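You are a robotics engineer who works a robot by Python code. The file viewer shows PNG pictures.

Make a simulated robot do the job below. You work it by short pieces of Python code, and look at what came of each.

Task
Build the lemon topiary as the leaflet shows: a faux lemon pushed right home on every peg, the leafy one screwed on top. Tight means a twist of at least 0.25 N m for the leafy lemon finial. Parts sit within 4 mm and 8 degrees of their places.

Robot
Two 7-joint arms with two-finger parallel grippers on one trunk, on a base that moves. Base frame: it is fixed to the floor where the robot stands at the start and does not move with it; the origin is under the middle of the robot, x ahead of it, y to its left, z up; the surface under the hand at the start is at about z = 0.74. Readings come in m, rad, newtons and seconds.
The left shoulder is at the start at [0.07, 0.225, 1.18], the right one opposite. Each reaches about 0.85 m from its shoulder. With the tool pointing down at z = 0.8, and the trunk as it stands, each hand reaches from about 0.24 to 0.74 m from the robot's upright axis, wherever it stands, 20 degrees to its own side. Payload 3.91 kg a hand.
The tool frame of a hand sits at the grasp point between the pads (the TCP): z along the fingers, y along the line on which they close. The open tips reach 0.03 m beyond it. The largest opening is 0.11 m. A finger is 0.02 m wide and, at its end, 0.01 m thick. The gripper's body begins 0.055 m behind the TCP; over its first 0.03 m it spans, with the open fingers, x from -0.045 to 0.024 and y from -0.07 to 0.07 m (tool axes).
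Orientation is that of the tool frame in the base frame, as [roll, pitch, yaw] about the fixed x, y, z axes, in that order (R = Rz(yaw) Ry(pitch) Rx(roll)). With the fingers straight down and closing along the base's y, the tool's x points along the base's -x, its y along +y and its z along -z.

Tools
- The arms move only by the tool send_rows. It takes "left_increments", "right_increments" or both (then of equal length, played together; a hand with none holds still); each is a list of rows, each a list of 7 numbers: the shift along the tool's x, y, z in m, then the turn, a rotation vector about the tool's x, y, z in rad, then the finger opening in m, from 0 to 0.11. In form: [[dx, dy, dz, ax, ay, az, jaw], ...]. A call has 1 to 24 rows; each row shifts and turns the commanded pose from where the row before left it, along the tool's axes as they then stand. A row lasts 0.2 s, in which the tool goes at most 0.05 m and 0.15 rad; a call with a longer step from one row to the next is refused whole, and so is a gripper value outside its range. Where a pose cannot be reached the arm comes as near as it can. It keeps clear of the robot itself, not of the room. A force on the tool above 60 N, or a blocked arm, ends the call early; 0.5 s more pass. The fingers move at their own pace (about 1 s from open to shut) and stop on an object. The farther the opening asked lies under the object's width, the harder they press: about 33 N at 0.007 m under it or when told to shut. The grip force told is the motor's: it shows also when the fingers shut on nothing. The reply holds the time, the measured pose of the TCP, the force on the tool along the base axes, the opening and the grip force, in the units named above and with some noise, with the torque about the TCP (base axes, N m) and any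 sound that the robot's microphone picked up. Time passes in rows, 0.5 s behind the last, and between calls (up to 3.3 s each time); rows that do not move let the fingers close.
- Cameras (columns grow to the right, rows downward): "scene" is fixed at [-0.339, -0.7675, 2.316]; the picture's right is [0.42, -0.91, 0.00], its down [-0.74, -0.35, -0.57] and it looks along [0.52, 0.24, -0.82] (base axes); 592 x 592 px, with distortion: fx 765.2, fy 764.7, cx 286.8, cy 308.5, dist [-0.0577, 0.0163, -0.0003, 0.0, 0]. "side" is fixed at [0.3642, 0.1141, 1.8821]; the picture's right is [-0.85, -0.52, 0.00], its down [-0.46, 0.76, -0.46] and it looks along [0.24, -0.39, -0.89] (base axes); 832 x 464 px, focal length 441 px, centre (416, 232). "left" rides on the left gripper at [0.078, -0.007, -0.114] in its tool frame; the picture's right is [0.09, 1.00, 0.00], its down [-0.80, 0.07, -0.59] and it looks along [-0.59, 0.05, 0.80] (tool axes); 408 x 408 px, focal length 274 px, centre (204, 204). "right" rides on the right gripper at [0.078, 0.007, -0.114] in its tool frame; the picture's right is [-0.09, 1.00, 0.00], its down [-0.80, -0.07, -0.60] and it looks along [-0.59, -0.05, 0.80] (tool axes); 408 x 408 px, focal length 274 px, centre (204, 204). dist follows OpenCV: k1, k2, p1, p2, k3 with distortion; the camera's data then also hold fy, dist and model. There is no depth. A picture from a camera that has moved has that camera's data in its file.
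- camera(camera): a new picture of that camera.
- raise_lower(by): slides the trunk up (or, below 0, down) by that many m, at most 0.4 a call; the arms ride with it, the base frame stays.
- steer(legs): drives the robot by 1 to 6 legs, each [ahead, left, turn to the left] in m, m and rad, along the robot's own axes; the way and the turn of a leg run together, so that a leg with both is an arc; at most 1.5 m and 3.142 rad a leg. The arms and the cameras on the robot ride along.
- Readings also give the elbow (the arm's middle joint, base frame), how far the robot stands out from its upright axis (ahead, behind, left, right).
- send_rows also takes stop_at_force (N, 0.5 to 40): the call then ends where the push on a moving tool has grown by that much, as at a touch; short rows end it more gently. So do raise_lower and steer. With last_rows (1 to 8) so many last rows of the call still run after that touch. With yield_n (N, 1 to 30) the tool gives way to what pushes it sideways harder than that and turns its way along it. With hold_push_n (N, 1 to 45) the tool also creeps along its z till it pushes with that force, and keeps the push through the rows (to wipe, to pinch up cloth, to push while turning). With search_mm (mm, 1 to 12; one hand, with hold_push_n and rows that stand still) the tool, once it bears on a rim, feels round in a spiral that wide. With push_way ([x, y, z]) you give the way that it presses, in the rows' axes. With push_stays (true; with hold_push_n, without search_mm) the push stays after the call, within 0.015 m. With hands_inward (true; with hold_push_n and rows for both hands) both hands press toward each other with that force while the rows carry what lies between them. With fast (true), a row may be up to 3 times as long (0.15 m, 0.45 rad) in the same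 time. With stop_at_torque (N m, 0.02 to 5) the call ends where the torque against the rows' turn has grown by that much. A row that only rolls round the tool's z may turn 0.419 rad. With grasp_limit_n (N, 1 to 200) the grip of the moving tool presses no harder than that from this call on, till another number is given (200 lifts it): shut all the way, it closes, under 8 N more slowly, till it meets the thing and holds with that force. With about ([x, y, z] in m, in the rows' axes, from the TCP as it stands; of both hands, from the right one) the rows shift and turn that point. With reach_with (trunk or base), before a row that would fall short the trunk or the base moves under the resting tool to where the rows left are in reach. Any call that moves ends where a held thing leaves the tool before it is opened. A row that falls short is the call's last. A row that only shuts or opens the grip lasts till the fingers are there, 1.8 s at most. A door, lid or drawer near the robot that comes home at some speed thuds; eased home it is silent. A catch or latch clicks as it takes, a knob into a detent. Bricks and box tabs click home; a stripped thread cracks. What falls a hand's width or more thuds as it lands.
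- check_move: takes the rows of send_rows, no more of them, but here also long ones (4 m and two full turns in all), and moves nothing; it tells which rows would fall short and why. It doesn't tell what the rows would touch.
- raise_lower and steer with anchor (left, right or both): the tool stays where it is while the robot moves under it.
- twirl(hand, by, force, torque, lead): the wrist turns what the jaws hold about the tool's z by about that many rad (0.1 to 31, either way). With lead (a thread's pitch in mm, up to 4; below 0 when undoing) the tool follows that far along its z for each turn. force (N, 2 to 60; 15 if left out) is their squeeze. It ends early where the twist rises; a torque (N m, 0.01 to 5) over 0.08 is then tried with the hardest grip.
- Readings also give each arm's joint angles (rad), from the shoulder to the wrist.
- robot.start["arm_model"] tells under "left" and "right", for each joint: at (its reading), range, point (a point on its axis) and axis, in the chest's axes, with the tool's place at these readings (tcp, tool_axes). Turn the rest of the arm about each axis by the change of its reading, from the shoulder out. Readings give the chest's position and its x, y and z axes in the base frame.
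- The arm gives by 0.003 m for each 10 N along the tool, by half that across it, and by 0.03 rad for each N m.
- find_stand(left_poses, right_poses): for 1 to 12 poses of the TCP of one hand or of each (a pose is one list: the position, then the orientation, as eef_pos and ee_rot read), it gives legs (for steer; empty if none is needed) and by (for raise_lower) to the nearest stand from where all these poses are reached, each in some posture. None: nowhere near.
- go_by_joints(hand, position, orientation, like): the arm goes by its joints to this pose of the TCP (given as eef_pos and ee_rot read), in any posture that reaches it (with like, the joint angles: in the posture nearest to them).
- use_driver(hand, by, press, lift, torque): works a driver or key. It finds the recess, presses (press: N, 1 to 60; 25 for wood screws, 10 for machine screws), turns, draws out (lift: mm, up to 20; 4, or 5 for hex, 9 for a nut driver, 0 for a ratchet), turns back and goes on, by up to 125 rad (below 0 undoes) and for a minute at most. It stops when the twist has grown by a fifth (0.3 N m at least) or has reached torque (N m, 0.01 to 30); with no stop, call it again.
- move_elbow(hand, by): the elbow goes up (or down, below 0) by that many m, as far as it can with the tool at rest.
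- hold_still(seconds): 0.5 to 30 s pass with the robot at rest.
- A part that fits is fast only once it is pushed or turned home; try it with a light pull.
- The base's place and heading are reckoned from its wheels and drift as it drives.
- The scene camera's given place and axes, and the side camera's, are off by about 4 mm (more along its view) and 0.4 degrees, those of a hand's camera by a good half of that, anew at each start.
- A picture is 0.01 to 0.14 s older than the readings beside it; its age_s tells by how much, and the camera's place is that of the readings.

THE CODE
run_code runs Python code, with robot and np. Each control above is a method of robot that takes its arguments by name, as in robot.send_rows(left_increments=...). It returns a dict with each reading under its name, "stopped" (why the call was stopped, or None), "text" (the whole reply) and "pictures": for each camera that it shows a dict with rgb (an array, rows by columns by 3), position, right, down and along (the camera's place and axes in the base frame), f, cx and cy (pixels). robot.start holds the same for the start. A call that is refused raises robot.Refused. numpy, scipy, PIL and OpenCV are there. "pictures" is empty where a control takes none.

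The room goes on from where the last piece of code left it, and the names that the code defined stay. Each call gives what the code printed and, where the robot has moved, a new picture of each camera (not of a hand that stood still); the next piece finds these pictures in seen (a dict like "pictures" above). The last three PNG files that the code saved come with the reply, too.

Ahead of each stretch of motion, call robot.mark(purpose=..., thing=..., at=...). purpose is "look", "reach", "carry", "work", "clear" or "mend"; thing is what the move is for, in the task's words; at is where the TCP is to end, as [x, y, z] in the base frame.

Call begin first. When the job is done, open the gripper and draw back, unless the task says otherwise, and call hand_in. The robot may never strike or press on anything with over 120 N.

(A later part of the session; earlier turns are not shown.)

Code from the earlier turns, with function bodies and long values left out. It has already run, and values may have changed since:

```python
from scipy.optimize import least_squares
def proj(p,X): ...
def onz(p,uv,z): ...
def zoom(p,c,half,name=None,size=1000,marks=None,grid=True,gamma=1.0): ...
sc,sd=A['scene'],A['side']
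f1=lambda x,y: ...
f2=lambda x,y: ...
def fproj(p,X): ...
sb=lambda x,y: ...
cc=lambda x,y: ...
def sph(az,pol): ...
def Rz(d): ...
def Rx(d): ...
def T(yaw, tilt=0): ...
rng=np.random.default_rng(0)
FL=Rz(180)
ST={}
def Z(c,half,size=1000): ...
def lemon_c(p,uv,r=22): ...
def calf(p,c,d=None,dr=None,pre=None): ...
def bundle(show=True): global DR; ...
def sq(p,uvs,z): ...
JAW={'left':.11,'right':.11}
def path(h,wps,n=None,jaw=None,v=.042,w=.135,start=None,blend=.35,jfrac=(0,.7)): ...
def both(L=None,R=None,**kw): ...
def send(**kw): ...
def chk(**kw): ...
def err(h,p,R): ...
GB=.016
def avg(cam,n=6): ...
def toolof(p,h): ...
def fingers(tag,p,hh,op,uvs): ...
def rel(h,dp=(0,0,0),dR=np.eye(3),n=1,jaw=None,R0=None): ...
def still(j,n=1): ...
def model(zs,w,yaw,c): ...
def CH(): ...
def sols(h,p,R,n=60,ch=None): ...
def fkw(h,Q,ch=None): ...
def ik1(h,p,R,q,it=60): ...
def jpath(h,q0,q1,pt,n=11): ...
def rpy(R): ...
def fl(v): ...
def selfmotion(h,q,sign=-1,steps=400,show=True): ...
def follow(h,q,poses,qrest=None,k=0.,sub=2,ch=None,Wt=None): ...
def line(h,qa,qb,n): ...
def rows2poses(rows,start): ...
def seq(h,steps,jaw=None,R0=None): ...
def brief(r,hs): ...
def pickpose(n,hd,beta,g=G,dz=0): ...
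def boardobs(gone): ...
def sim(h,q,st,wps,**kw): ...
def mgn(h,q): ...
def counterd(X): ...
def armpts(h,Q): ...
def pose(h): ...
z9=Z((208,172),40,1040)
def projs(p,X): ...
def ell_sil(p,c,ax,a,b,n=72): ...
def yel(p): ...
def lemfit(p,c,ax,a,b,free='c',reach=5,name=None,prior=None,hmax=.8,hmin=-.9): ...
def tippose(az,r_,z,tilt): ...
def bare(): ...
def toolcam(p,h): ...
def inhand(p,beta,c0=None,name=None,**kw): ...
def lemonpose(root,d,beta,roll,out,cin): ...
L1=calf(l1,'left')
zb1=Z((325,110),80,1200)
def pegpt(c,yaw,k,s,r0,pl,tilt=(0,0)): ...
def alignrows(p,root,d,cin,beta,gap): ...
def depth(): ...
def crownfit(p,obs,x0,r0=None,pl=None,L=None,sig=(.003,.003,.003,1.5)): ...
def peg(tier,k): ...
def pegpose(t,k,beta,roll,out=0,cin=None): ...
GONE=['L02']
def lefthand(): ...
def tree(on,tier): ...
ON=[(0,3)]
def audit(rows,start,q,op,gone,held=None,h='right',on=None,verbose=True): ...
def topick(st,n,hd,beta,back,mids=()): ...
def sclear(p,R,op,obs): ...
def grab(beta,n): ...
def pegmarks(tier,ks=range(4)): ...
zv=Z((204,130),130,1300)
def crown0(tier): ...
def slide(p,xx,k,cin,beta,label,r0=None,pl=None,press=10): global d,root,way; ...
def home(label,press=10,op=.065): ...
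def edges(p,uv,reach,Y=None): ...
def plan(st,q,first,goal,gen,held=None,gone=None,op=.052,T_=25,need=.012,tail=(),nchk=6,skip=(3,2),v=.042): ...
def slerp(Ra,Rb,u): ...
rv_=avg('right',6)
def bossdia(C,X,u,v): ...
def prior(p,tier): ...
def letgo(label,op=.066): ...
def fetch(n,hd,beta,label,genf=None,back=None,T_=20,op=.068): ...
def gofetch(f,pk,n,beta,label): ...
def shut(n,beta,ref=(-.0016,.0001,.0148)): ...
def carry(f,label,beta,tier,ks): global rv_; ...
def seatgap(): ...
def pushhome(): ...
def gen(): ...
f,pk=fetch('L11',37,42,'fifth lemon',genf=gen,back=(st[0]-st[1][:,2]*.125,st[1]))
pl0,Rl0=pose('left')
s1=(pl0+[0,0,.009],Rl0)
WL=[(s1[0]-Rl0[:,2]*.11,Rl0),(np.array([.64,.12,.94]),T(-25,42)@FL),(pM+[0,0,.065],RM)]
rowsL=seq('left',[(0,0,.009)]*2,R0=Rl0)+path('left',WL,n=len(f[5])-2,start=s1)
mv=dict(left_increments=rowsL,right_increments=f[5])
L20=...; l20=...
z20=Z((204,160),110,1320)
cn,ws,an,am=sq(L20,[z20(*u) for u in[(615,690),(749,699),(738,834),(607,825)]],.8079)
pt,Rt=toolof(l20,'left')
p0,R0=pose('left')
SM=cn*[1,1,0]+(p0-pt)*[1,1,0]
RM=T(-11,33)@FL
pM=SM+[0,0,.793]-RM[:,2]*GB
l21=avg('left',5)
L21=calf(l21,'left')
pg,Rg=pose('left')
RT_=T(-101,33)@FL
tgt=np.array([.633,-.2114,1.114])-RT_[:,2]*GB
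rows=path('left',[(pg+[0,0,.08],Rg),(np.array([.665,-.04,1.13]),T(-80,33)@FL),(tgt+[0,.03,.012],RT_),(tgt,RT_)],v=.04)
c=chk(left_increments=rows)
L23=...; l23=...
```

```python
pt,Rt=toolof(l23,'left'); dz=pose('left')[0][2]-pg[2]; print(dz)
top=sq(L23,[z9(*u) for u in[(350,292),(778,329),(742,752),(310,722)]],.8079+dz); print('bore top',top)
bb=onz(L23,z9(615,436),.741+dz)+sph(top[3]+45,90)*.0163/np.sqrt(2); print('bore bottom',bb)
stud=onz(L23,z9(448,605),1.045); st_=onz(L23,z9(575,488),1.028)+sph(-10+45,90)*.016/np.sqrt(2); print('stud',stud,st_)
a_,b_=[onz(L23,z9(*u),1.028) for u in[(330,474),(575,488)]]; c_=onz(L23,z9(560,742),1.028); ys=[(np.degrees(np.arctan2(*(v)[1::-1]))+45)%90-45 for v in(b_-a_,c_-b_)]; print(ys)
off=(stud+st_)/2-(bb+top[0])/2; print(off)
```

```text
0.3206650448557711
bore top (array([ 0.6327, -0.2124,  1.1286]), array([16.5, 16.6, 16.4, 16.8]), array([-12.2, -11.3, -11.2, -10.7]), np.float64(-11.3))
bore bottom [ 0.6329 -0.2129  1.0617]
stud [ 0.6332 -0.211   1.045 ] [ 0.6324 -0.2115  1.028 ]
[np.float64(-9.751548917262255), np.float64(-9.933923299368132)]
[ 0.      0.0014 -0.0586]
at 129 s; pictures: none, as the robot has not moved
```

```python
robot.mark(purpose='work',thing='small leaf crown down the stem',at=[.635,-.202,1.035])
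p0,R0=pose('left'); R1_=Rz(1.)@R0
rows=rel('left',(0,.0015,-.011),Rz(1.),1,R0=R0)+seq('left',[(0,0,-.02)]*4+[(0,0,-.012)],R0=R1_)
r=send(left_increments=rows,stop_at_force=6); print('went',p0[2]-pose('left')[0][2])
if p0[2]-pose('left')[0][2]>.088:
    r=send(left_increments=still(JAW['left'],4),hold_push_n=12,push_way=fl(R1_.T@[0,0,-1])); print('went',p0[2]-pose('left')[0][2])
l24=avg('left',5); zoom(l24,(204,160),110,'a.png',size=1100,gamma=.7)
```

```text
t 133.6 stopped stopped in row 6 (left hand): the force on the tool changed by as much as was asked; the commanded pose now lies on the row's line, as far along as the tool got
left [ 0.6353 -0.2041  1.0371] [-3.14  -0.577 -1.746] F [0.4, 0.6, -1.0] T [0.03, 0.03, -0.02] open 0.0389 33.0 q [1.548, 0.529, -1.92, 1.726, -0.759, 0.284, -2.211]
went 0.092670530343681
t 134.5 stopped None
left [ 0.6358 -0.204   1.0368] [ 3.139 -0.578 -1.749] F [-0.5, 0.5, 13.4] T [0.1, 0.23, -0.04] open 0.0389 32.0 q [1.546, 0.524, -1.922, 1.714, -0.759, 0.295, -2.217]
went 0.09226341915278913
at 135 s; pictures: scene, left, side, a.png
```

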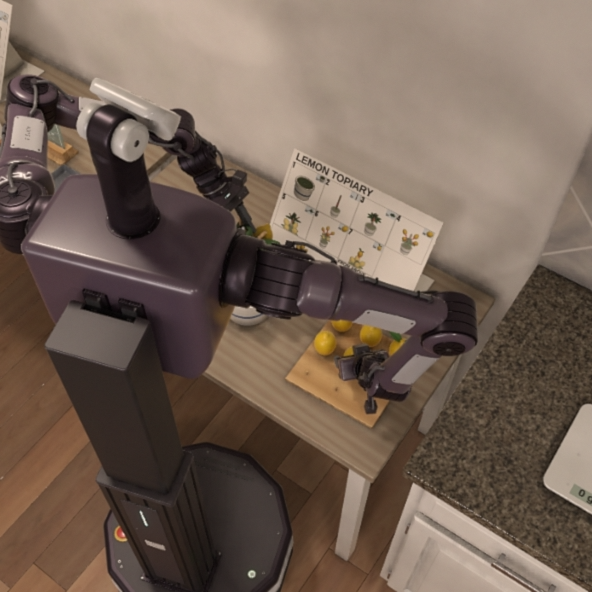

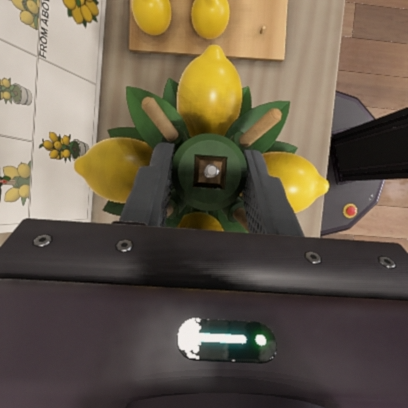

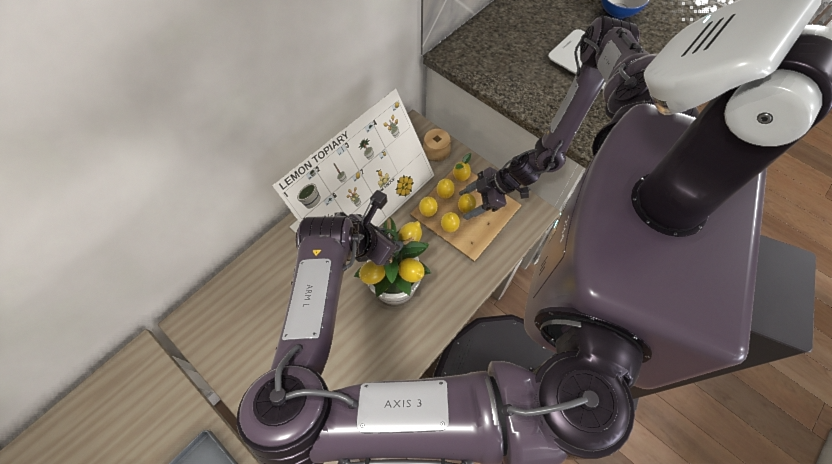

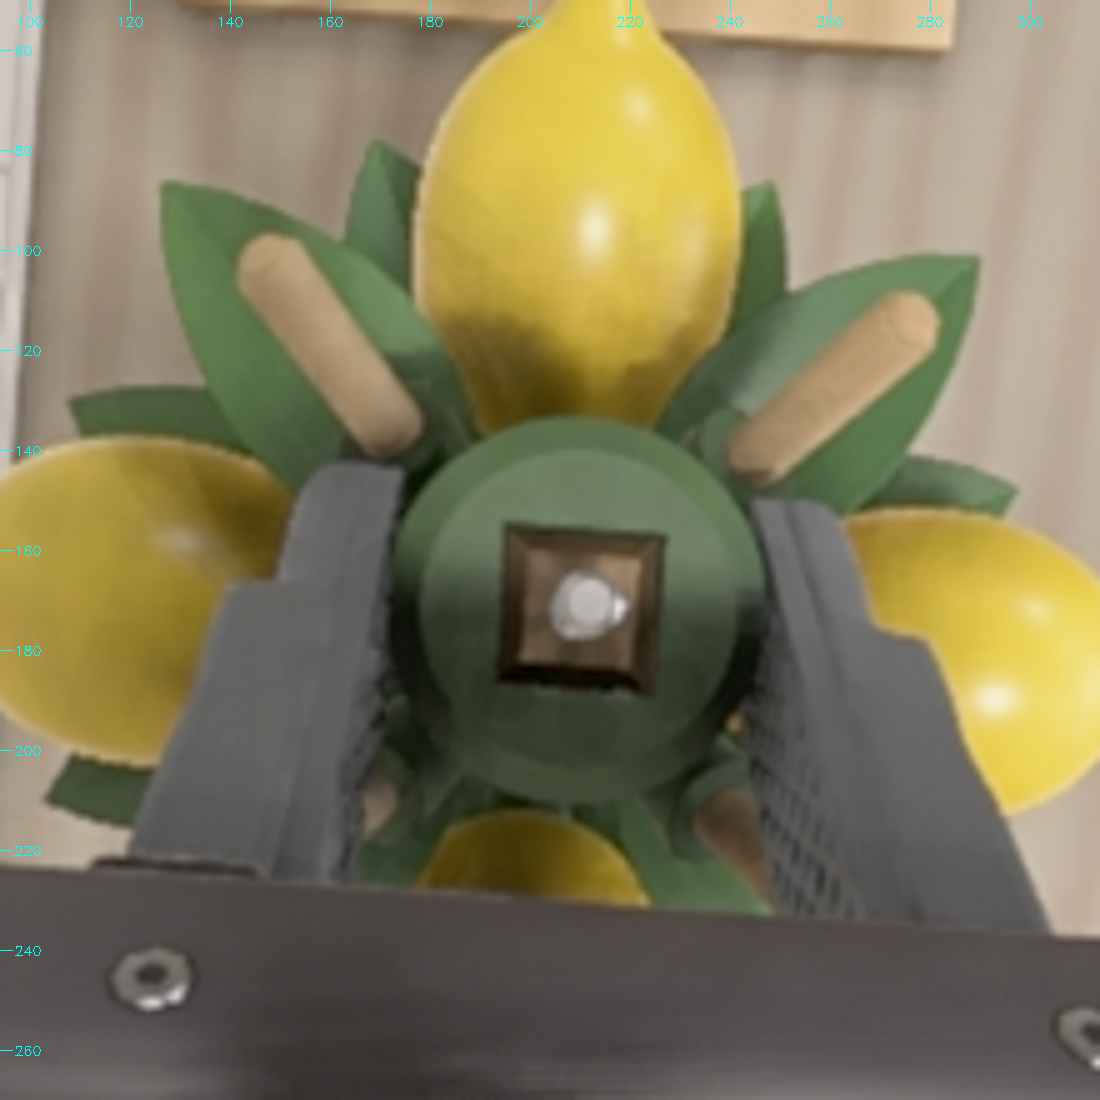

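```python
SD=calf(sd,'side'); SC=calf(sc,'scene')
O=[(L21,0,k,e_,z20(*u),1) for k,e_,u in[(0,1,(303,312)),(3,1,(1083,386)),(0,0,(465,520)),(3,0,(880,553)),(2,0,(850,970)),(1,0,(437,948))]]
O+=[(L20,1,k,e_,z20(*u),1) for k,e_,u in[(0,1,(412,462)),(3,1,(967,507)),(2,1,(916,1052)),(1,1,(385,1017)),(0,0,(522,600)),(3,0,(830,624)),(2,0,(808,930)),(1,0,(505,913))]]
O+=[(SD,2,k,e_,sb(*u),1) for k,e_,u in[(3,1,(481,204)),(3,0,(506,327)),(2,1,(716,456)),(2,0,(637,484)),(1,1,(420,759)),(1,0,(469,657)),(0,1,(183,487))]]
O+=[(SC,3,k,e_,cc(*u),1) for k,e_,u in[(3,1,(750,363)),(3,0,(666,449)),(2,1,(491,592)),(1,1,(217,430)),(1,0,(337,497)),(0,1,(468,208))]]
O+=[(L1,4,k,e_,zb1(*u),1) for k,e_,u in[(2,1,(786,898)),(2,0,(752,922)),(1,1,(967,980)),(1,0,(861,968)),(0,1,(811,1160))]]
TOP=[(L21,0,z20(682,731)),(L20,1,z20(677,762)),(SD,2,f2(205,824)),(SC,3,f1(228,145)),(L1,4,zb1(812,1055))]
def f(x):
    r0,pl,L,ht=x[:4]; o=x[8:].reshape(5,3); out=[]
    for C,i,k,e_,uv,w in O: out+=list((fproj(C,pegpt(x[4:7],x[7],k,e_*L,r0,pl)+o[i])-uv)*w/.4)
    for C,i,uv in TOP: out+=list((fproj(C,x[4:7]+[0,0,ht]+o[i])-uv)/.3)
    return np.r_[out,o.ravel()/.0012,(L-.030)/.0005]
s=least_squares(f,np.r_[.031,42,.03,.033,.745,.2,.775,34.5,np.zeros(15)],x_scale=np.r_[.001,1,.001,.001,.001,.001,.001,1,np.ones(15)*.001])
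print(s.x[:8],s.fun.std()); print(np.sqrt(np.diag(np.linalg.inv(s.jac.T@s.jac)))[:8]); UPG=s.x[:8].copy()
```

```text
[ 0.0316 40.2743  0.0299  0.0367  0.7452  0.2002  0.7706 34.2762] 0.9033779848715231
[0.0002 0.921  0.0004 0.0009 0.0006 0.0006 0.0012 0.1008]
at 135 s; pictures: none, as the robot has not moved
```

```python
TIER=1; YAW=-10.4; C0=np.array([.6325,-.2114,0])
def peg(tier,k):
    az=YAW+90*k+45*tier; d=sph(az,(55.7,40.1)[tier]); return C0+sph(az,90)*(.0347,.0316)[tier]+[0,0,(.930,.999)[tier]],d
robot.mark(purpose='clear',thing='small leaf crown',at=[.635,-.204,1.037])
r=send(left_increments=seq('left',[(0,0,.004)])+still(.058))
p0,R0=pose('left'); AZL=YAW+135
WL=[(p0-R0[:,2]*.07,R0),tippose(105,.14,1.02,48),tippose(AZL,.15,.90,66),tippose(AZL,.09,.872,66),tippose(AZL,.05,.857,66)]
rowsL=path('left',WL,v=.035)
for i,row in enumerate(rowsL): row[6]=.058 if i<4 else 0.
Ps=rows2poses(rowsL,(p0,R0)); ops=[.058]*6+[.04,.02]+[0]*20
print([round(sclear(p,R,o,tree(ON,1))*1000) for (p,R),o in zip(Ps,ops)])
Q,e=follow('left',ST['left_joint angles'],Ps); print(np.round(Q[-1],2),e.max()); c=chk(left_increments=rowsL)
```

```text
t 135.5 stopped None
left [ 0.6347 -0.2021  1.0356] [-3.137 -0.575 -1.749] F [-0.4, -0.3, 0.4] T [0.0, -0.01, -0.03] open 0.0578 0.1 q [1.546, 0.529, -1.922, 1.726, -0.759, 0.281, -2.215]
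[3, 7, 24, 34, 39, 54, 61, 58, 55, 58, 56, 43, 28, 11, 2, 1]
[ 0.77  0.77 -2.    1.56  0.45  0.16 -2.26] 4.150445496129262e-10
every row is in reach
at 135 s; pictures: scene, left, side
```

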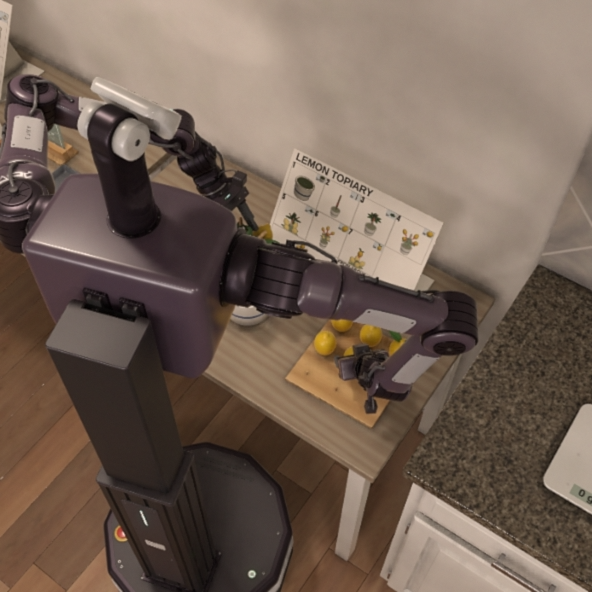

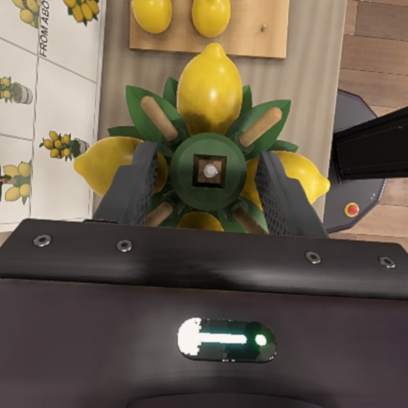

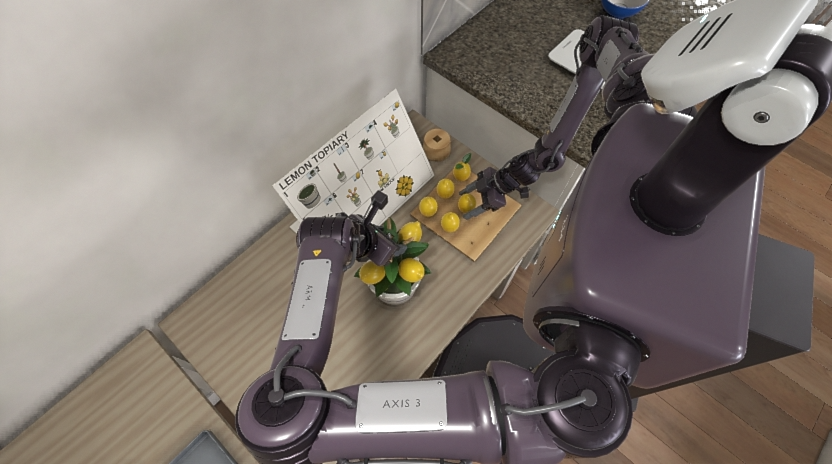

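```python
robot.mark(purpose='reach',thing='pot, to steady it',at=fl(WL[-1][0]))
r=send(left_increments=rowsL); err('left',*WL[-1])
robot.mark(purpose='work',thing='hold the pot down',at=[.59,-.148,.86])
R0=pose('left')[1]
r=send(left_increments=still(0.,8),hold_push_n=25,push_way=fl(R0.T@[0,0,-1]),push_stays=True)
robot.mark(purpose='reach',thing='fifth lemon',at=fl(pk[0]))
cin=shut('L11',42)
lh=lefthand(); full=[(0,k) for k in range(4)]
for k,on in((2,full+[(1,0),(1,1)]),(3,full+[(1,0),(1,1),(1,2)])):
    for beta in(0,15,25,35,42):
        print(k,beta,[(ro,round(sclear(*pegpose(1,k,beta,ro,0),.064,np.vstack([tree(on,1),lh]))*1000)) for ro in(-30,0,30,90,150,165,180,195,210,270)])
```

```text
t 139.0 stopped None
left [ 0.5878 -0.1479  0.8712] [-3.141 -1.147 -0.965] F [0.1, 0.2, -0.5] T [0.01, -0.05, 0.0] open 0.0 25.1 q [0.759, 0.787, -1.981, 1.578, 0.435, 0.155, -2.274]
left miss mm [-0.5 -0.4  1.5] deg [0.18 0.12 0.12]
t 140.8 stopped None
left [ 0.5892 -0.1493  0.8607] [-3.136 -1.178 -0.973] F [-3.0, 1.5, 24.3] T [-0.28, -0.17, -0.04] open 0.0 25.6 q [0.721, 0.745, -1.969, 1.496, 0.469, 0.209, -2.264]
t 141.7 stopped None
right [ 0.573  -0.523   0.7921] [-3.14   0.731 -2.497] F [-0.2, -1.0, -0.7] T [-0.02, 0.01, 0.0] open 0.0507 32.5 q [0.689, 1.141, -2.152, 1.545, 0.555, -0.075, 1.197]
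in hand (array([-0.0018,  0.0001,  0.0148]), 0.026, 0.035, 50, 0.74)
2 0 [(-30, 1), (0, 10), (30, 11), (90, -5), (150, 1), (165, 4), (180, 10), (195, 18), (210, 11), (270, -5)]
2 15 [(-30, 1), (0, 12), (30, 12), (90, -6), (150, 2), (165, 3), (180, 8), (195, 16), (210, 10), (270, -6)]
2 25 [(-30, 2), (0, 14), (30, 14), (90, -6), (150, 1), (165, 3), (180, 8), (195, 15), (210, 10), (270, -6)]
2 35 [(-30, 3), (0, 16), (30, 16), (90, -6), (150, 1), (165, 4), (180, 8), (195, 15), (210, 11), (270, -6)]
2 42 [(-30, 4), (0, 16), (30, 17), (90, -5), (150, 1), (165, 4), (180, 8), (195, 15), (210, 11), (270, -5)]
3 0 [(-30, 1), (0, 10), (30, 1), (90, -5), (150, 1), (165, 4), (180, 10), (195, 4), (210, 1), (270, -5)]
3 15 [(-30, 1), (0, 12), (30, 1), (90, -6), (150, 2), (165, 3), (180, 8), (195, 3), (210, 2), (270, -6)]
3 25 [(-30, 2), (0, 14), (30, 2), (90, -6), (150, 1), (165, 3), (180, 8), (195, 3), (210, 1), (270, -6)]
3 35 [(-30, 3), (0, 16), (30, 3), (90, -6), (150, 1), (165, 4), (180, 8), (195, 4), (210, 1), (270, -6)]
3 42 [(-30, 4), (0, 16), (30, 4), (90, -5), (150, 1), (165, 4), (180, 8), (195, 4), (210, 1), (270, -5)]
at 142 s; pictures: scene, right, left, side
```

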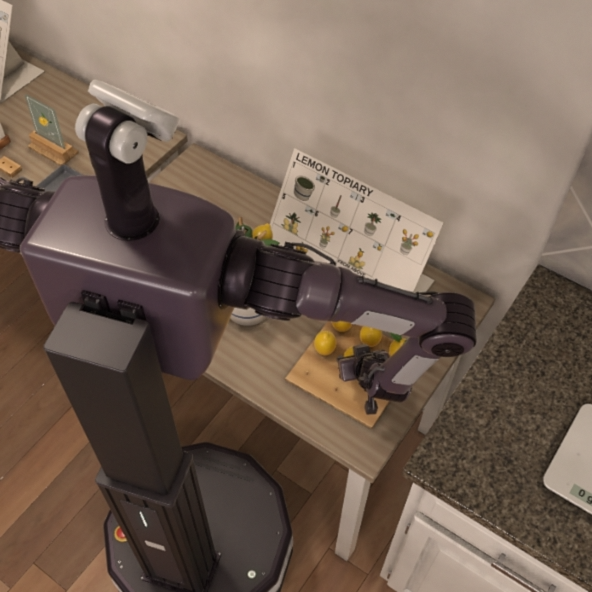

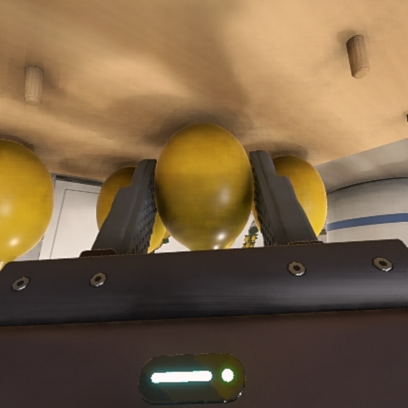

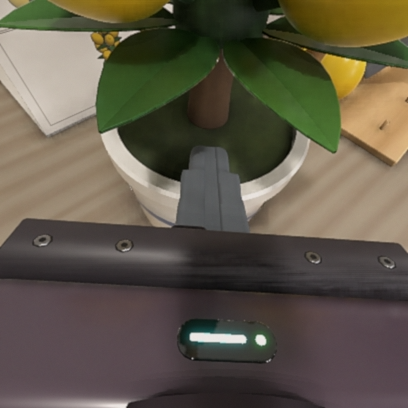

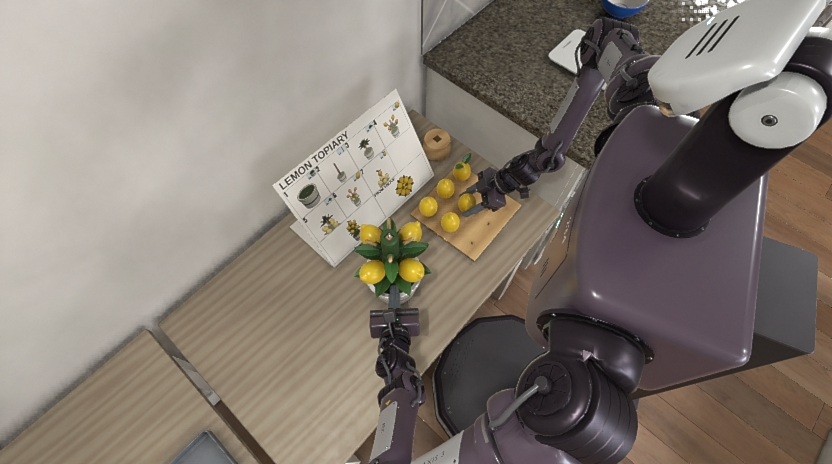

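```python
st=pose('right'); qn=np.array(ST['right_joint angles'])
pre=pegpose(1,0,42,0,.043,cin); fin=pegpose(1,0,42,0,-.004,cin)
def gen():
    W=[(np.array([rng.uniform(.58,.74),rng.uniform(-.42,-.26),rng.uniform(1.0,1.15)]),T(rng.uniform(30,70),rng.uniform(0,30)))]
    W.append((pre[0]+[rng.uniform(-.01,.04),rng.uniform(-.06,0),rng.uniform(.01,.08)],slerp(W[0][1],pre[1],rng.uniform(.6,1))))
    return W
f=plan(st,qn,[(st[0]+[0,0,.07],st[1])],[pre],gen,held=cin,tail=[fin],need=.02,skip=(3,2),T_=20)
_=audit(f[5],st,qn,.052,GONE,held=cin)
carry(f,'fifth lemon',42,1,[0])
```

```text
325 ways
(16, np.float64(0.23), 32) [ 1.47  0.22 -1.71  1.46 -1.38 -0.1   2.33] every row is in reach
16 rows; q [ 1.54  0.15 -1.68  1.33 -1.43 -0.02  2.28] ik 0.0 step 0.23 
  hand [17, 21, 40, 44, 64, 89, 69, 52, 40, 38, 37, 48, 51, 37, 35, 37] left 22 arm 133 counter 118 leaflet 264  lemon [17, 22, 38, 41, 56, 79, 74, 59, 44, 41, 43, 44, 53, 29, 13, 9]
t 145.9 stopped None
right [ 0.6969 -0.165   1.0704] [-3.137  0.035 -2.536] F [0.2, -0.1, -0.5] T [0.02, 0.0, 0.01] open 0.0507 32.6 q [1.742, 0.108, -1.946, 1.424, -1.22, 0.19, 2.421]
right miss mm [-0.9  1.7  0.7] deg [-0.11 -0.14  0.07]
[-2.6, -0.9, 24.6]
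(array([-0.0016,  0.0002,  0.0149]), 0.026, 0.035, 50, 0.8)
at 146 s; pictures: scene, right, side, a.png
```

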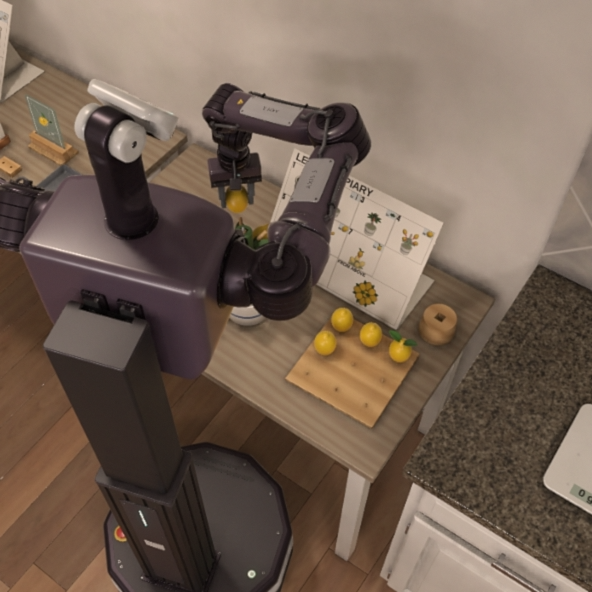

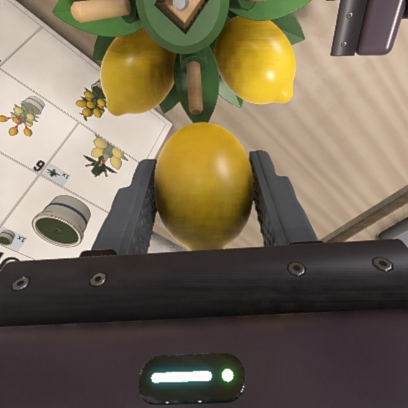

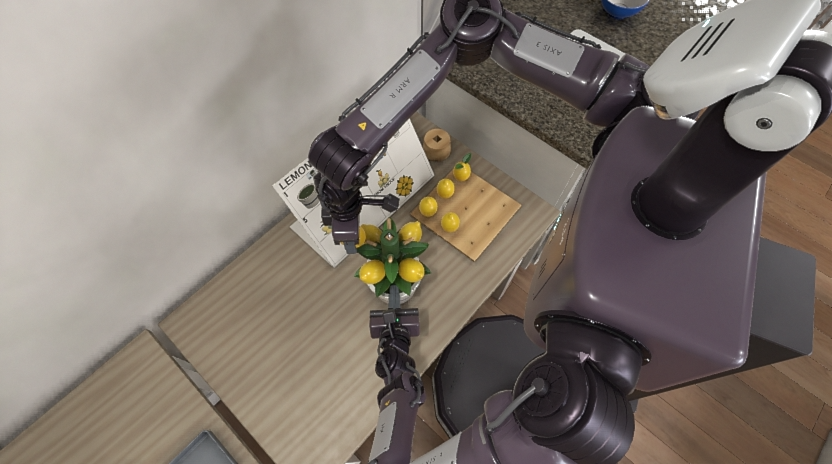

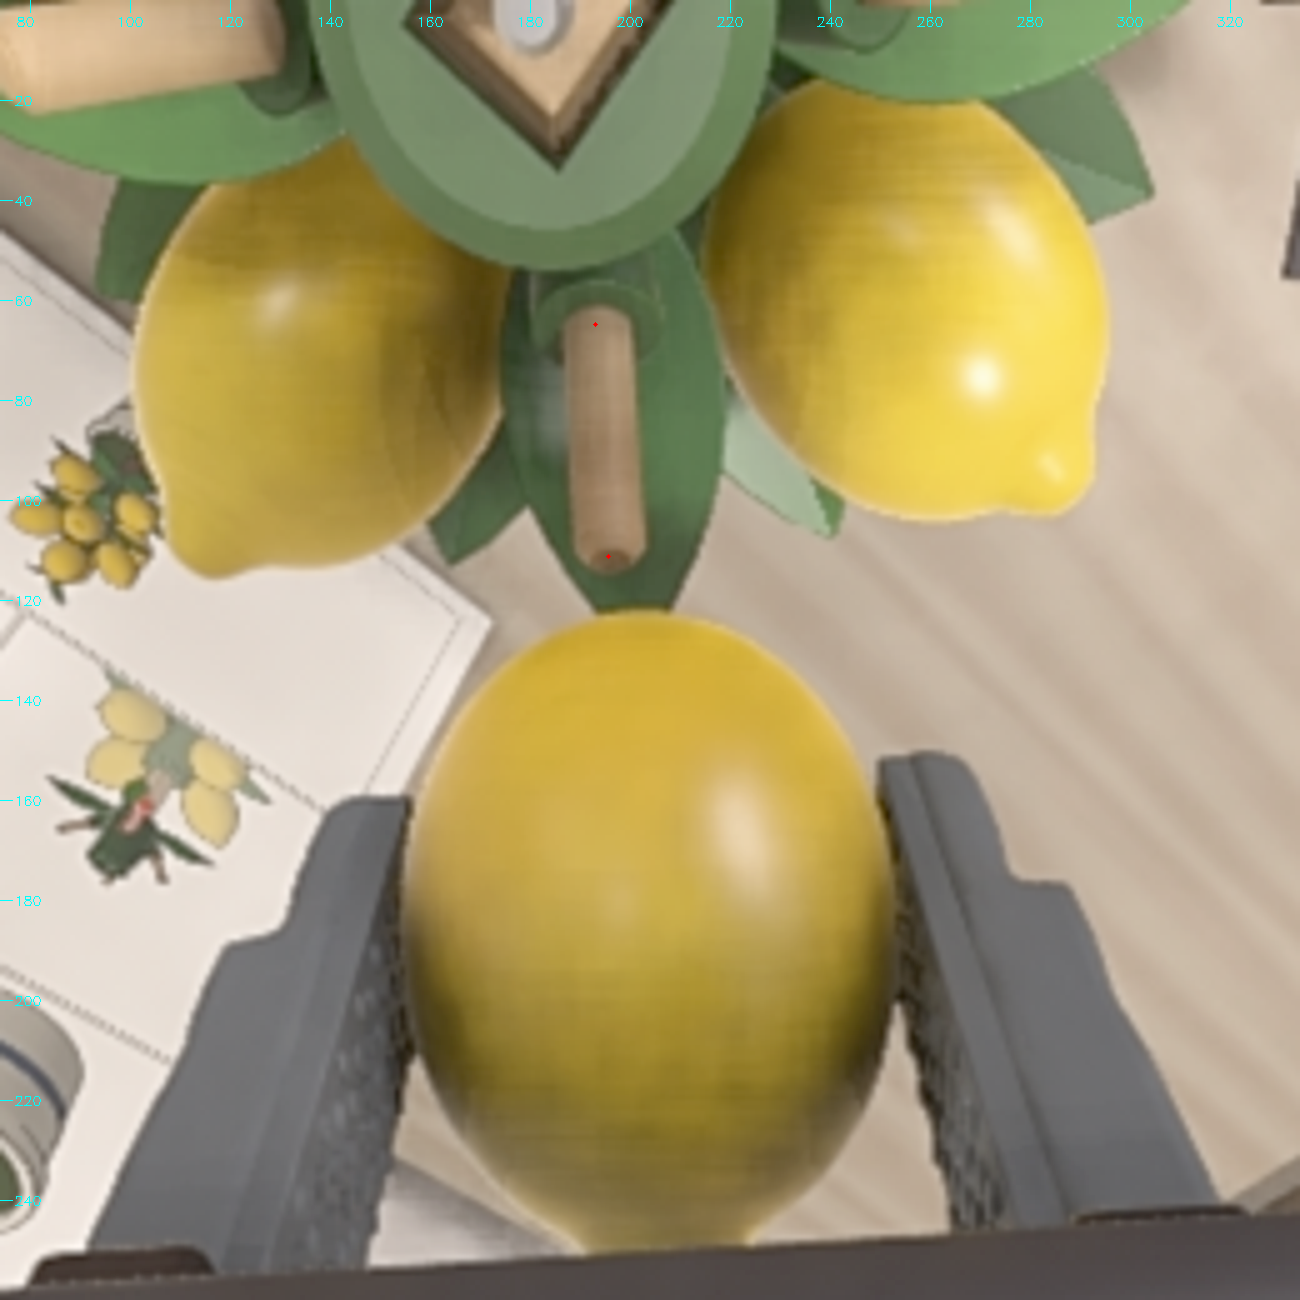

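```python
R0U,PLU=.0316,40.1
def upper(k,obs,beta,label):
    x0=prior(rv_,1)
    xx,fn=crownfit(rv_,obs,x0,r0=R0U,pl=PLU,sig=(.0015,.0015,.001,1.2)); print(x0,xx,fn)
    slide(rv_,xx,k,cin,beta,label,r0=R0U,pl=PLU); return pushhome()
upper(0,[(0,0,zv(597,326)),(0,1,zv(610,560))],42,'lemon onto the far left upper peg')
```

```text
[ 0.632  -0.2115  0.9986 34.6   ] [ 0.6326 -0.2111  0.999  34.5703] [ 0.   0.4 -0.  -0.5  0.4  0.3  0.4 -0. ]
mouth: along 12.9 off axis [ 0.5  1.9 -0.4] turn [-0.1 -0.   0.1]
t 148.6 stopped stopped in row 9 (right hand): the force on the tool changed by as much as was asked; the commanded pose now lies on the row's line, as far along as the tool got
right [ 0.6767 -0.181   1.0371] [-3.139  0.034 -2.537] F [0.0, 0.6, 0.6] T [-0.03, -0.02, 0.02] open 0.0507 33.5 q [1.681, 0.164, -1.963, 1.517, -1.182, 0.099, 2.452]
mouth over the seat, mm 2.2 off [ 0.5  0.1 -0.4] force along 0.7
t 149.5 stopped None
right [ 0.6761 -0.1827  1.0365] [-3.135  0.038 -2.536] F [2.9, 1.2, 10.0] T [-0.1, 0.05, 0.03] open 0.0507 33.3 q [1.681, 0.168, -1.963, 1.525, -1.182, 0.091, 2.457]
mouth over the seat, mm 0.8 off [ 0.1 -0.3  0.1] force along 9.6
left F [-2.5, -0.9, 25.6]
at 150 s; pictures: scene, right, side, a.png
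```

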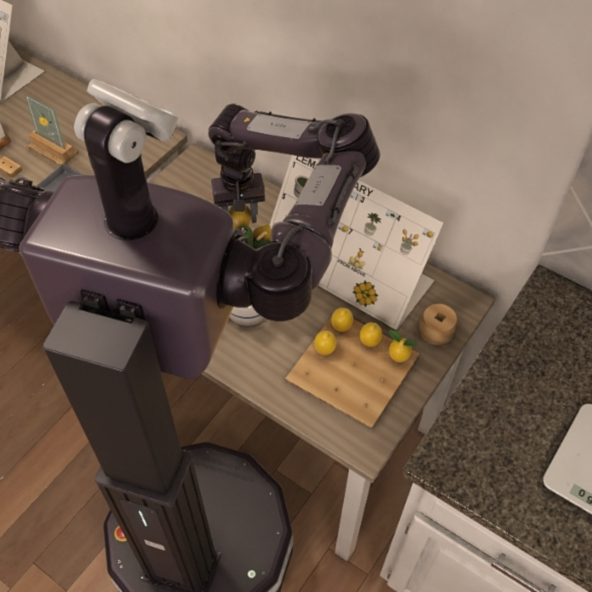

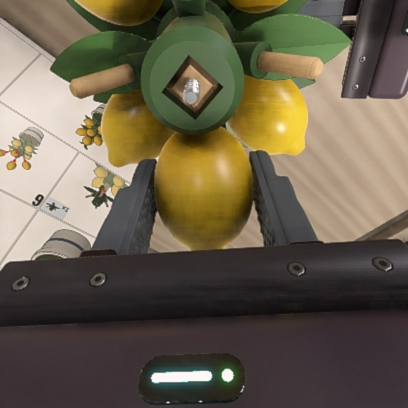

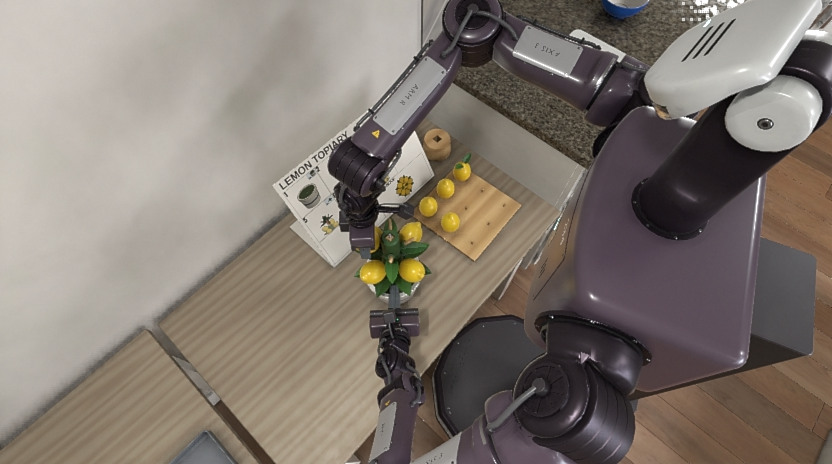

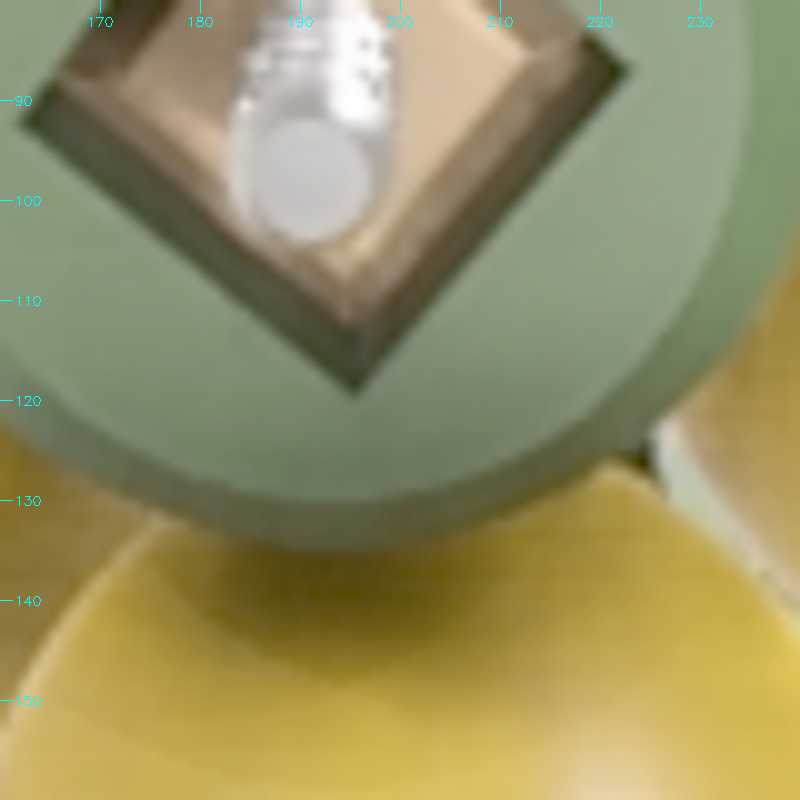

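```python
letgo('fifth lemon'); ON.append((1,0))
st=pose('right'); pk=pickpose('L10',37,42)
def gen(): return [(np.array([rng.uniform(.58,.72),rng.uniform(-.38,-.25),rng.uniform(1.05,1.16)]),slerp(st[1],pk[1],rng.uniform(.1,.6)))]
f,pk=fetch('L10',37,42,'sixth lemon',genf=gen,back=(st[0]-st[1][:,2]*.09,st[1]),T_=15)
gofetch(f,pk,'L10',42,'sixth lemon')
```

```text
t 150.4 stopped None
right [ 0.6747 -0.183   1.0338] [-3.138  0.028 -2.536] F [0.2, -0.4, -0.2] T [-0.02, -0.03, -0.02] open 0.0658 0.1 q [1.674, 0.164, -1.965, 1.517, -1.183, 0.096, 2.454]
301 ways
(17, np.float64(0.31), 30) [ 0.91  0.94 -2.42  1.6   0.61 -0.3   1.31] every row is in reach
17 rows; q [ 0.91  0.94 -2.42  1.6   0.61 -0.3   1.31] ik 0.0 step 0.31 
  hand [7, 10, 30, 43, 36, 44, 55, 54, 34, 32, 57, 77, 70, 55, 31, 18, 14] left 14 arm 122 counter 173 leaflet 261 
t 154.8 stopped None
right [ 0.5845 -0.4415  0.7909] [ 3.134  0.735 -2.508] F [0.3, 0.3, -0.2] T [0.02, 0.0, 0.0] open 0.0677 0.1 q [0.728, 1.021, -2.135, 1.62, 0.511, -0.255, 1.189]
right miss mm [ 0.4  0.8 -1.4] deg [ 0.32  0.08 -0.37]
(array([-0.0004, -0.0005,  0.0139]), 0.026, 0.035, 46, 0.6)
expected [-0.0003 -0.0004  0.0104]
at 155 s; pictures: scene, right, side, a.png
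```

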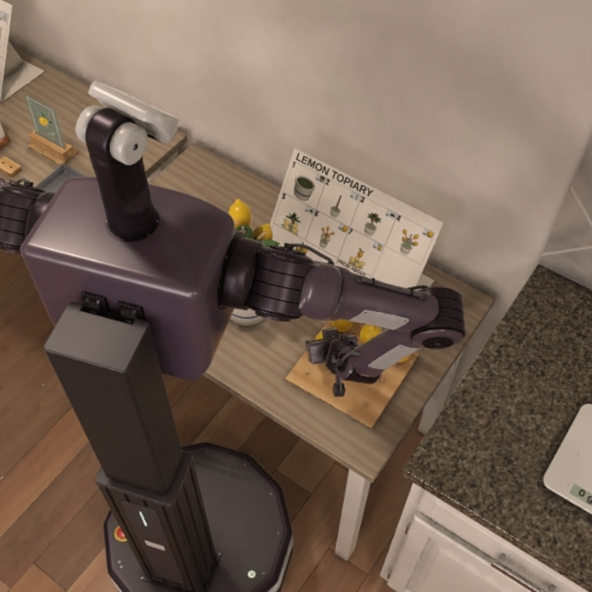

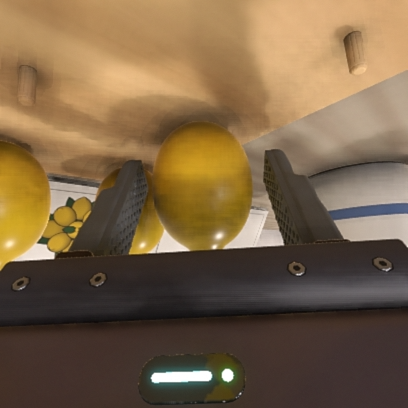

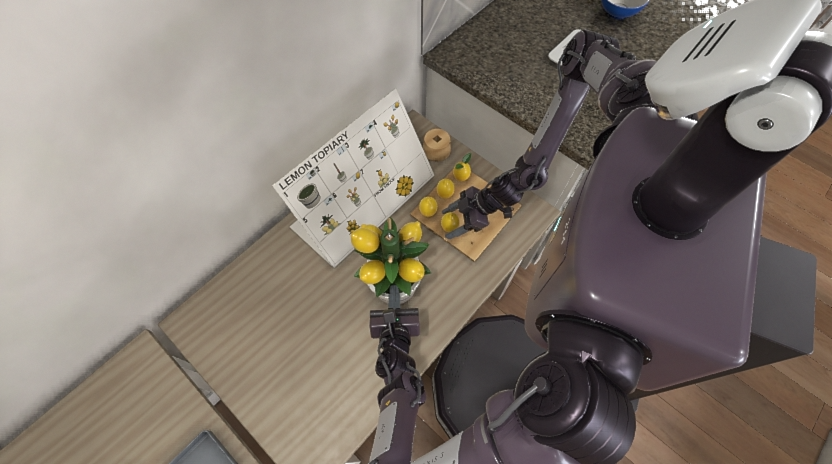

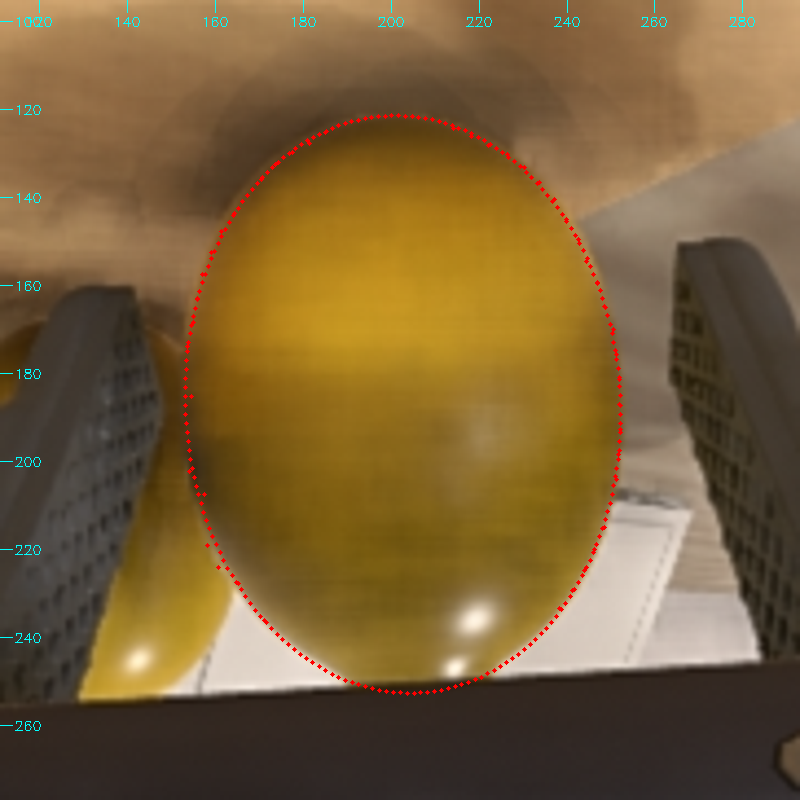

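```python
cin=shut('L10',42)
st=pose('right'); qn=np.array(ST['right_joint angles'])
pre=pegpose(1,1,42,0,.043,cin); fin=pegpose(1,1,42,0,-.004,cin)
def gen():
    W=[(np.array([rng.uniform(.5,.62),rng.uniform(-.38,-.24),rng.uniform(1.0,1.15)]),T(rng.uniform(60,110),rng.uniform(0,30)))]
    W.append((pre[0]+[rng.uniform(-.04,.01),rng.uniform(-.05,0),rng.uniform(.01,.08)],slerp(W[0][1],pre[1],rng.uniform(.6,1))))
    return W
f=plan(st,qn,[(st[0]+[0,0,.07],st[1])],[pre],gen,held=cin,tail=[fin],need=.02,skip=(3,2),T_=20)
_=audit(f[5],st,qn,.052,GONE,held=cin)
carry(f,'sixth lemon',42,1,[1])
```

```text
t 155.7 stopped None
right [ 0.5833 -0.4437  0.7916] [ 3.135  0.737 -2.508] F [0.0, 0.1, 0.2] T [0.02, -0.01, 0.01] open 0.0506 32.8 q [0.726, 1.026, -2.136, 1.623, 0.517, -0.253, 1.185]
in hand (array([-0.0015,  0.0001,  0.0162]), 0.026, 0.035, 50, 0.73)
334 ways
(17, np.float64(0.21), 31) [ 1.66  0.17 -1.92  1.69 -1.2   0.07  1.05] every row is in reach
17 rows; q [ 1.71  0.11 -1.85  1.71 -1.26  0.12  1.12] ik 0.0 step 0.21 
  hand [18, 22, 44, 68, 72, 62, 51, 36, 45, 47, 47, 51, 42, 51, 47, 38, 37] left 21 arm 161 counter 173 leaflet 265  lemon [18, 22, 41, 68, 68, 51, 35, 31, 38, 42, 44, 44, 44, 42, 28, 13, 9]
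t 159.5 stopped None
right [ 0.5876 -0.1432  1.0692] [-3.134  0.031 -0.963] F [-0.5, 0.3, -1.2] T [0.0, 0.02, 0.0] open 0.0506 33.5 q [1.759, 0.087, -1.895, 1.733, -1.204, 0.141, 1.164]
right miss mm [-1.2  3.5 -0.7] deg [ 0.11 -0.39  0.18]
[-2.3, -0.9, 25.7]
(array([-0.0004,  0.0004,  0.0148]), 0.026, 0.035, 46, 0.94)
at 159 s; pictures: scene, right, side, a.png
```

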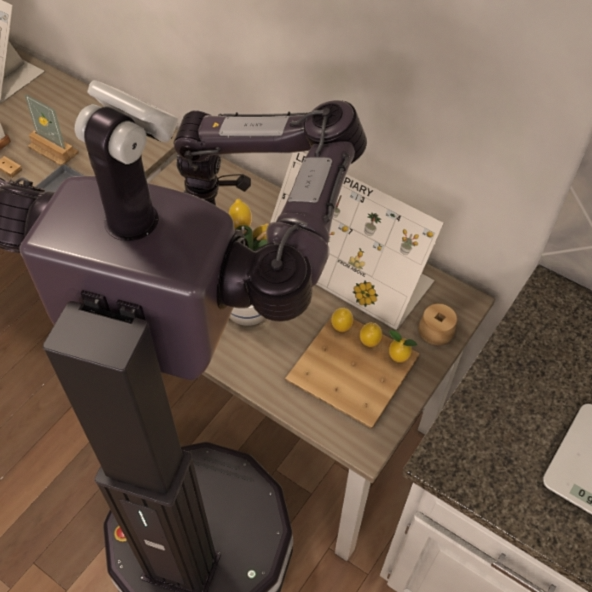

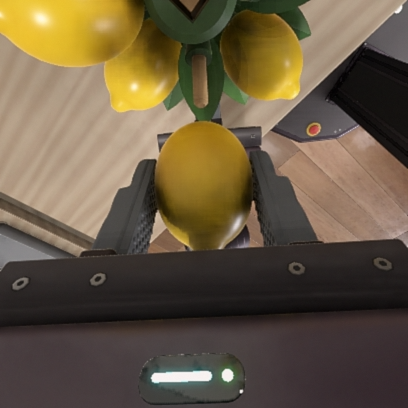

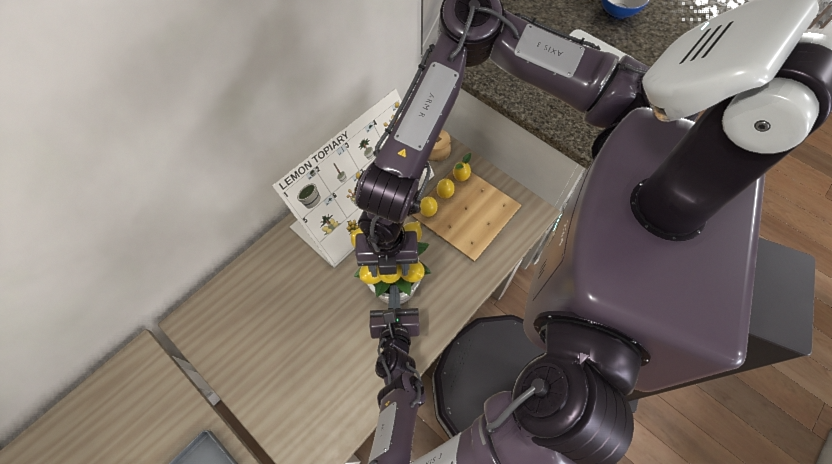

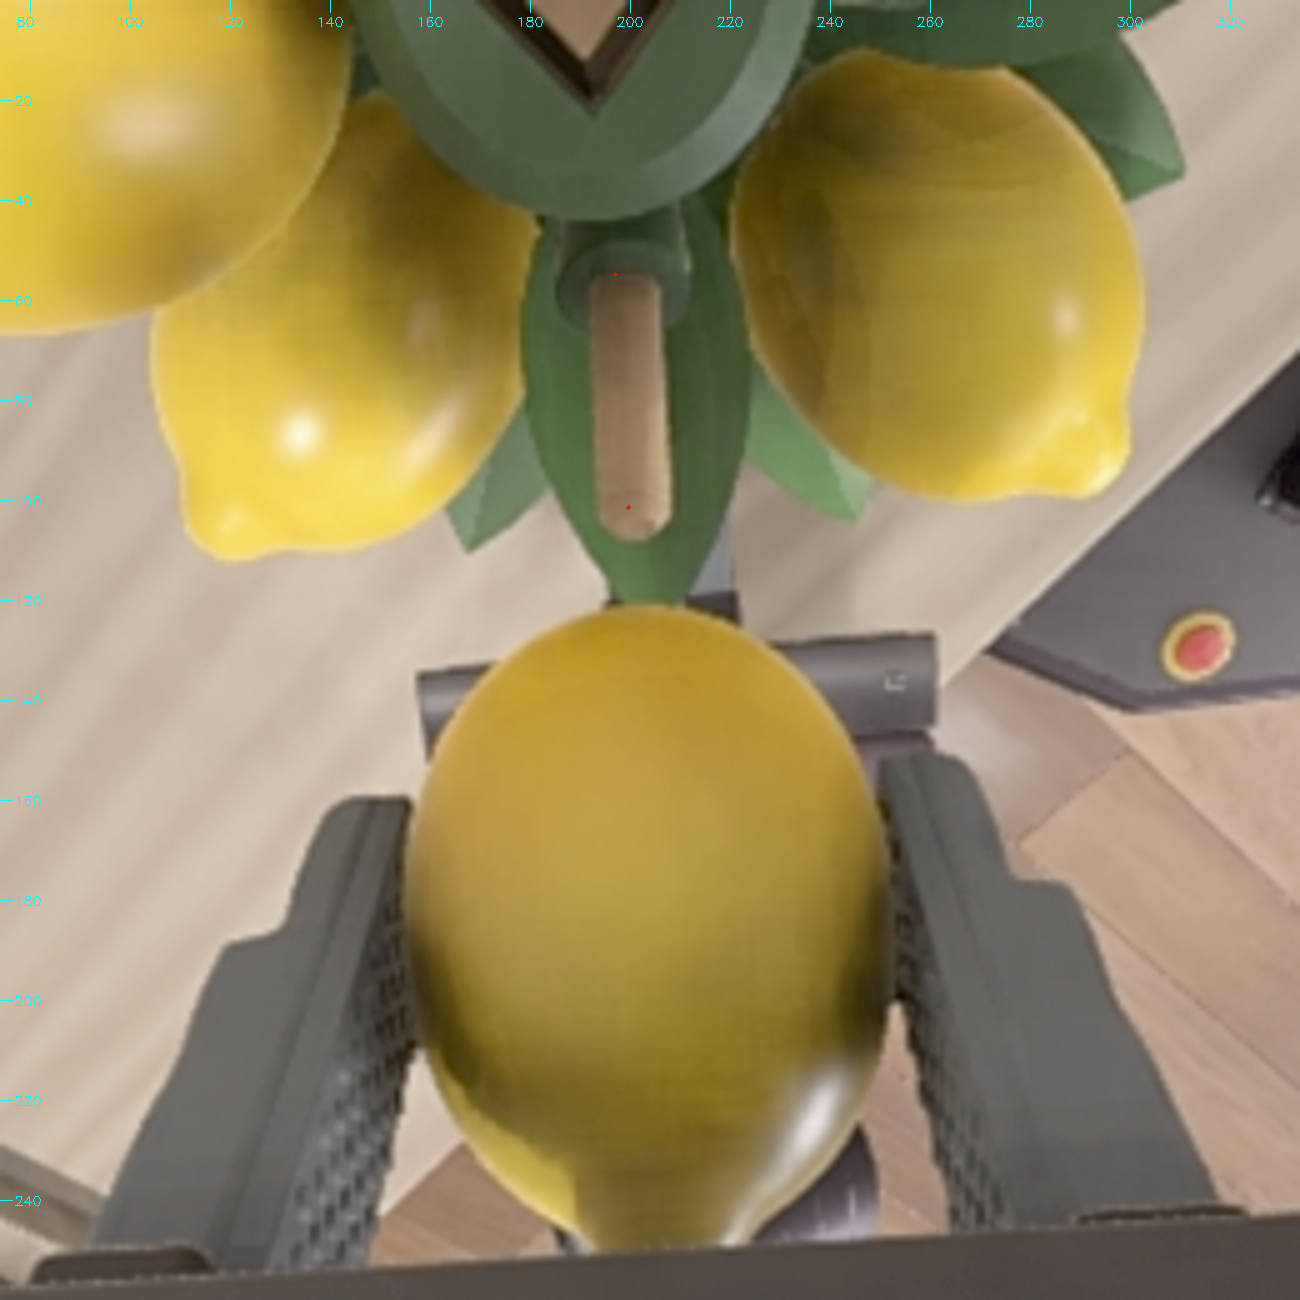

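```python
import inspect
upper(1,[(1,0,zv(623,288)),(1,1,zv(635,529))],42,'lemon onto the near left upper peg')
```

```text
[ 0.6315 -0.2111  0.9998 34.6   ] [ 0.631  -0.2107  1.0007 34.3884] [-0.1  1.3  0.  -1.5 -0.3  0.3  0.9 -0.2]
mouth: along 13.7 off axis [-2.3 -1.2  2.1] turn [-0.4 -0.2  0.3]
t 162.2 stopped stopped in row 9 (right hand): the force on the tool changed by as much as was asked; the commanded pose now lies on the row's line, as far along as the tool got
right [ 0.6027 -0.1701  1.0389] [ 3.138  0.033 -0.963] F [0.7, 0.4, -0.6] T [-0.02, -0.02, 0.03] open 0.0506 33.1 q [1.709, 0.15, -1.957, 1.726, -1.161, 0.096, 1.089]
mouth over the seat, mm -0.8 off [-0.6 -0.9  0.3] force along -0.5
t 163.1 stopped None
right [ 0.6023 -0.17    1.0381] [-3.139  0.035 -0.964] F [-2.1, 3.6, 9.3] T [0.01, -0.04, 0.03] open 0.0506 33.1 q [1.709, 0.157, -1.958, 1.726, -1.155, 0.093, 1.082]
mouth over the seat, mm -2.1 off [-0.4 -0.7  0.3] force along 9.8
left F [-0.3, -1.2, 24.4]
at 163 s; pictures: scene, right, side, a.png
```

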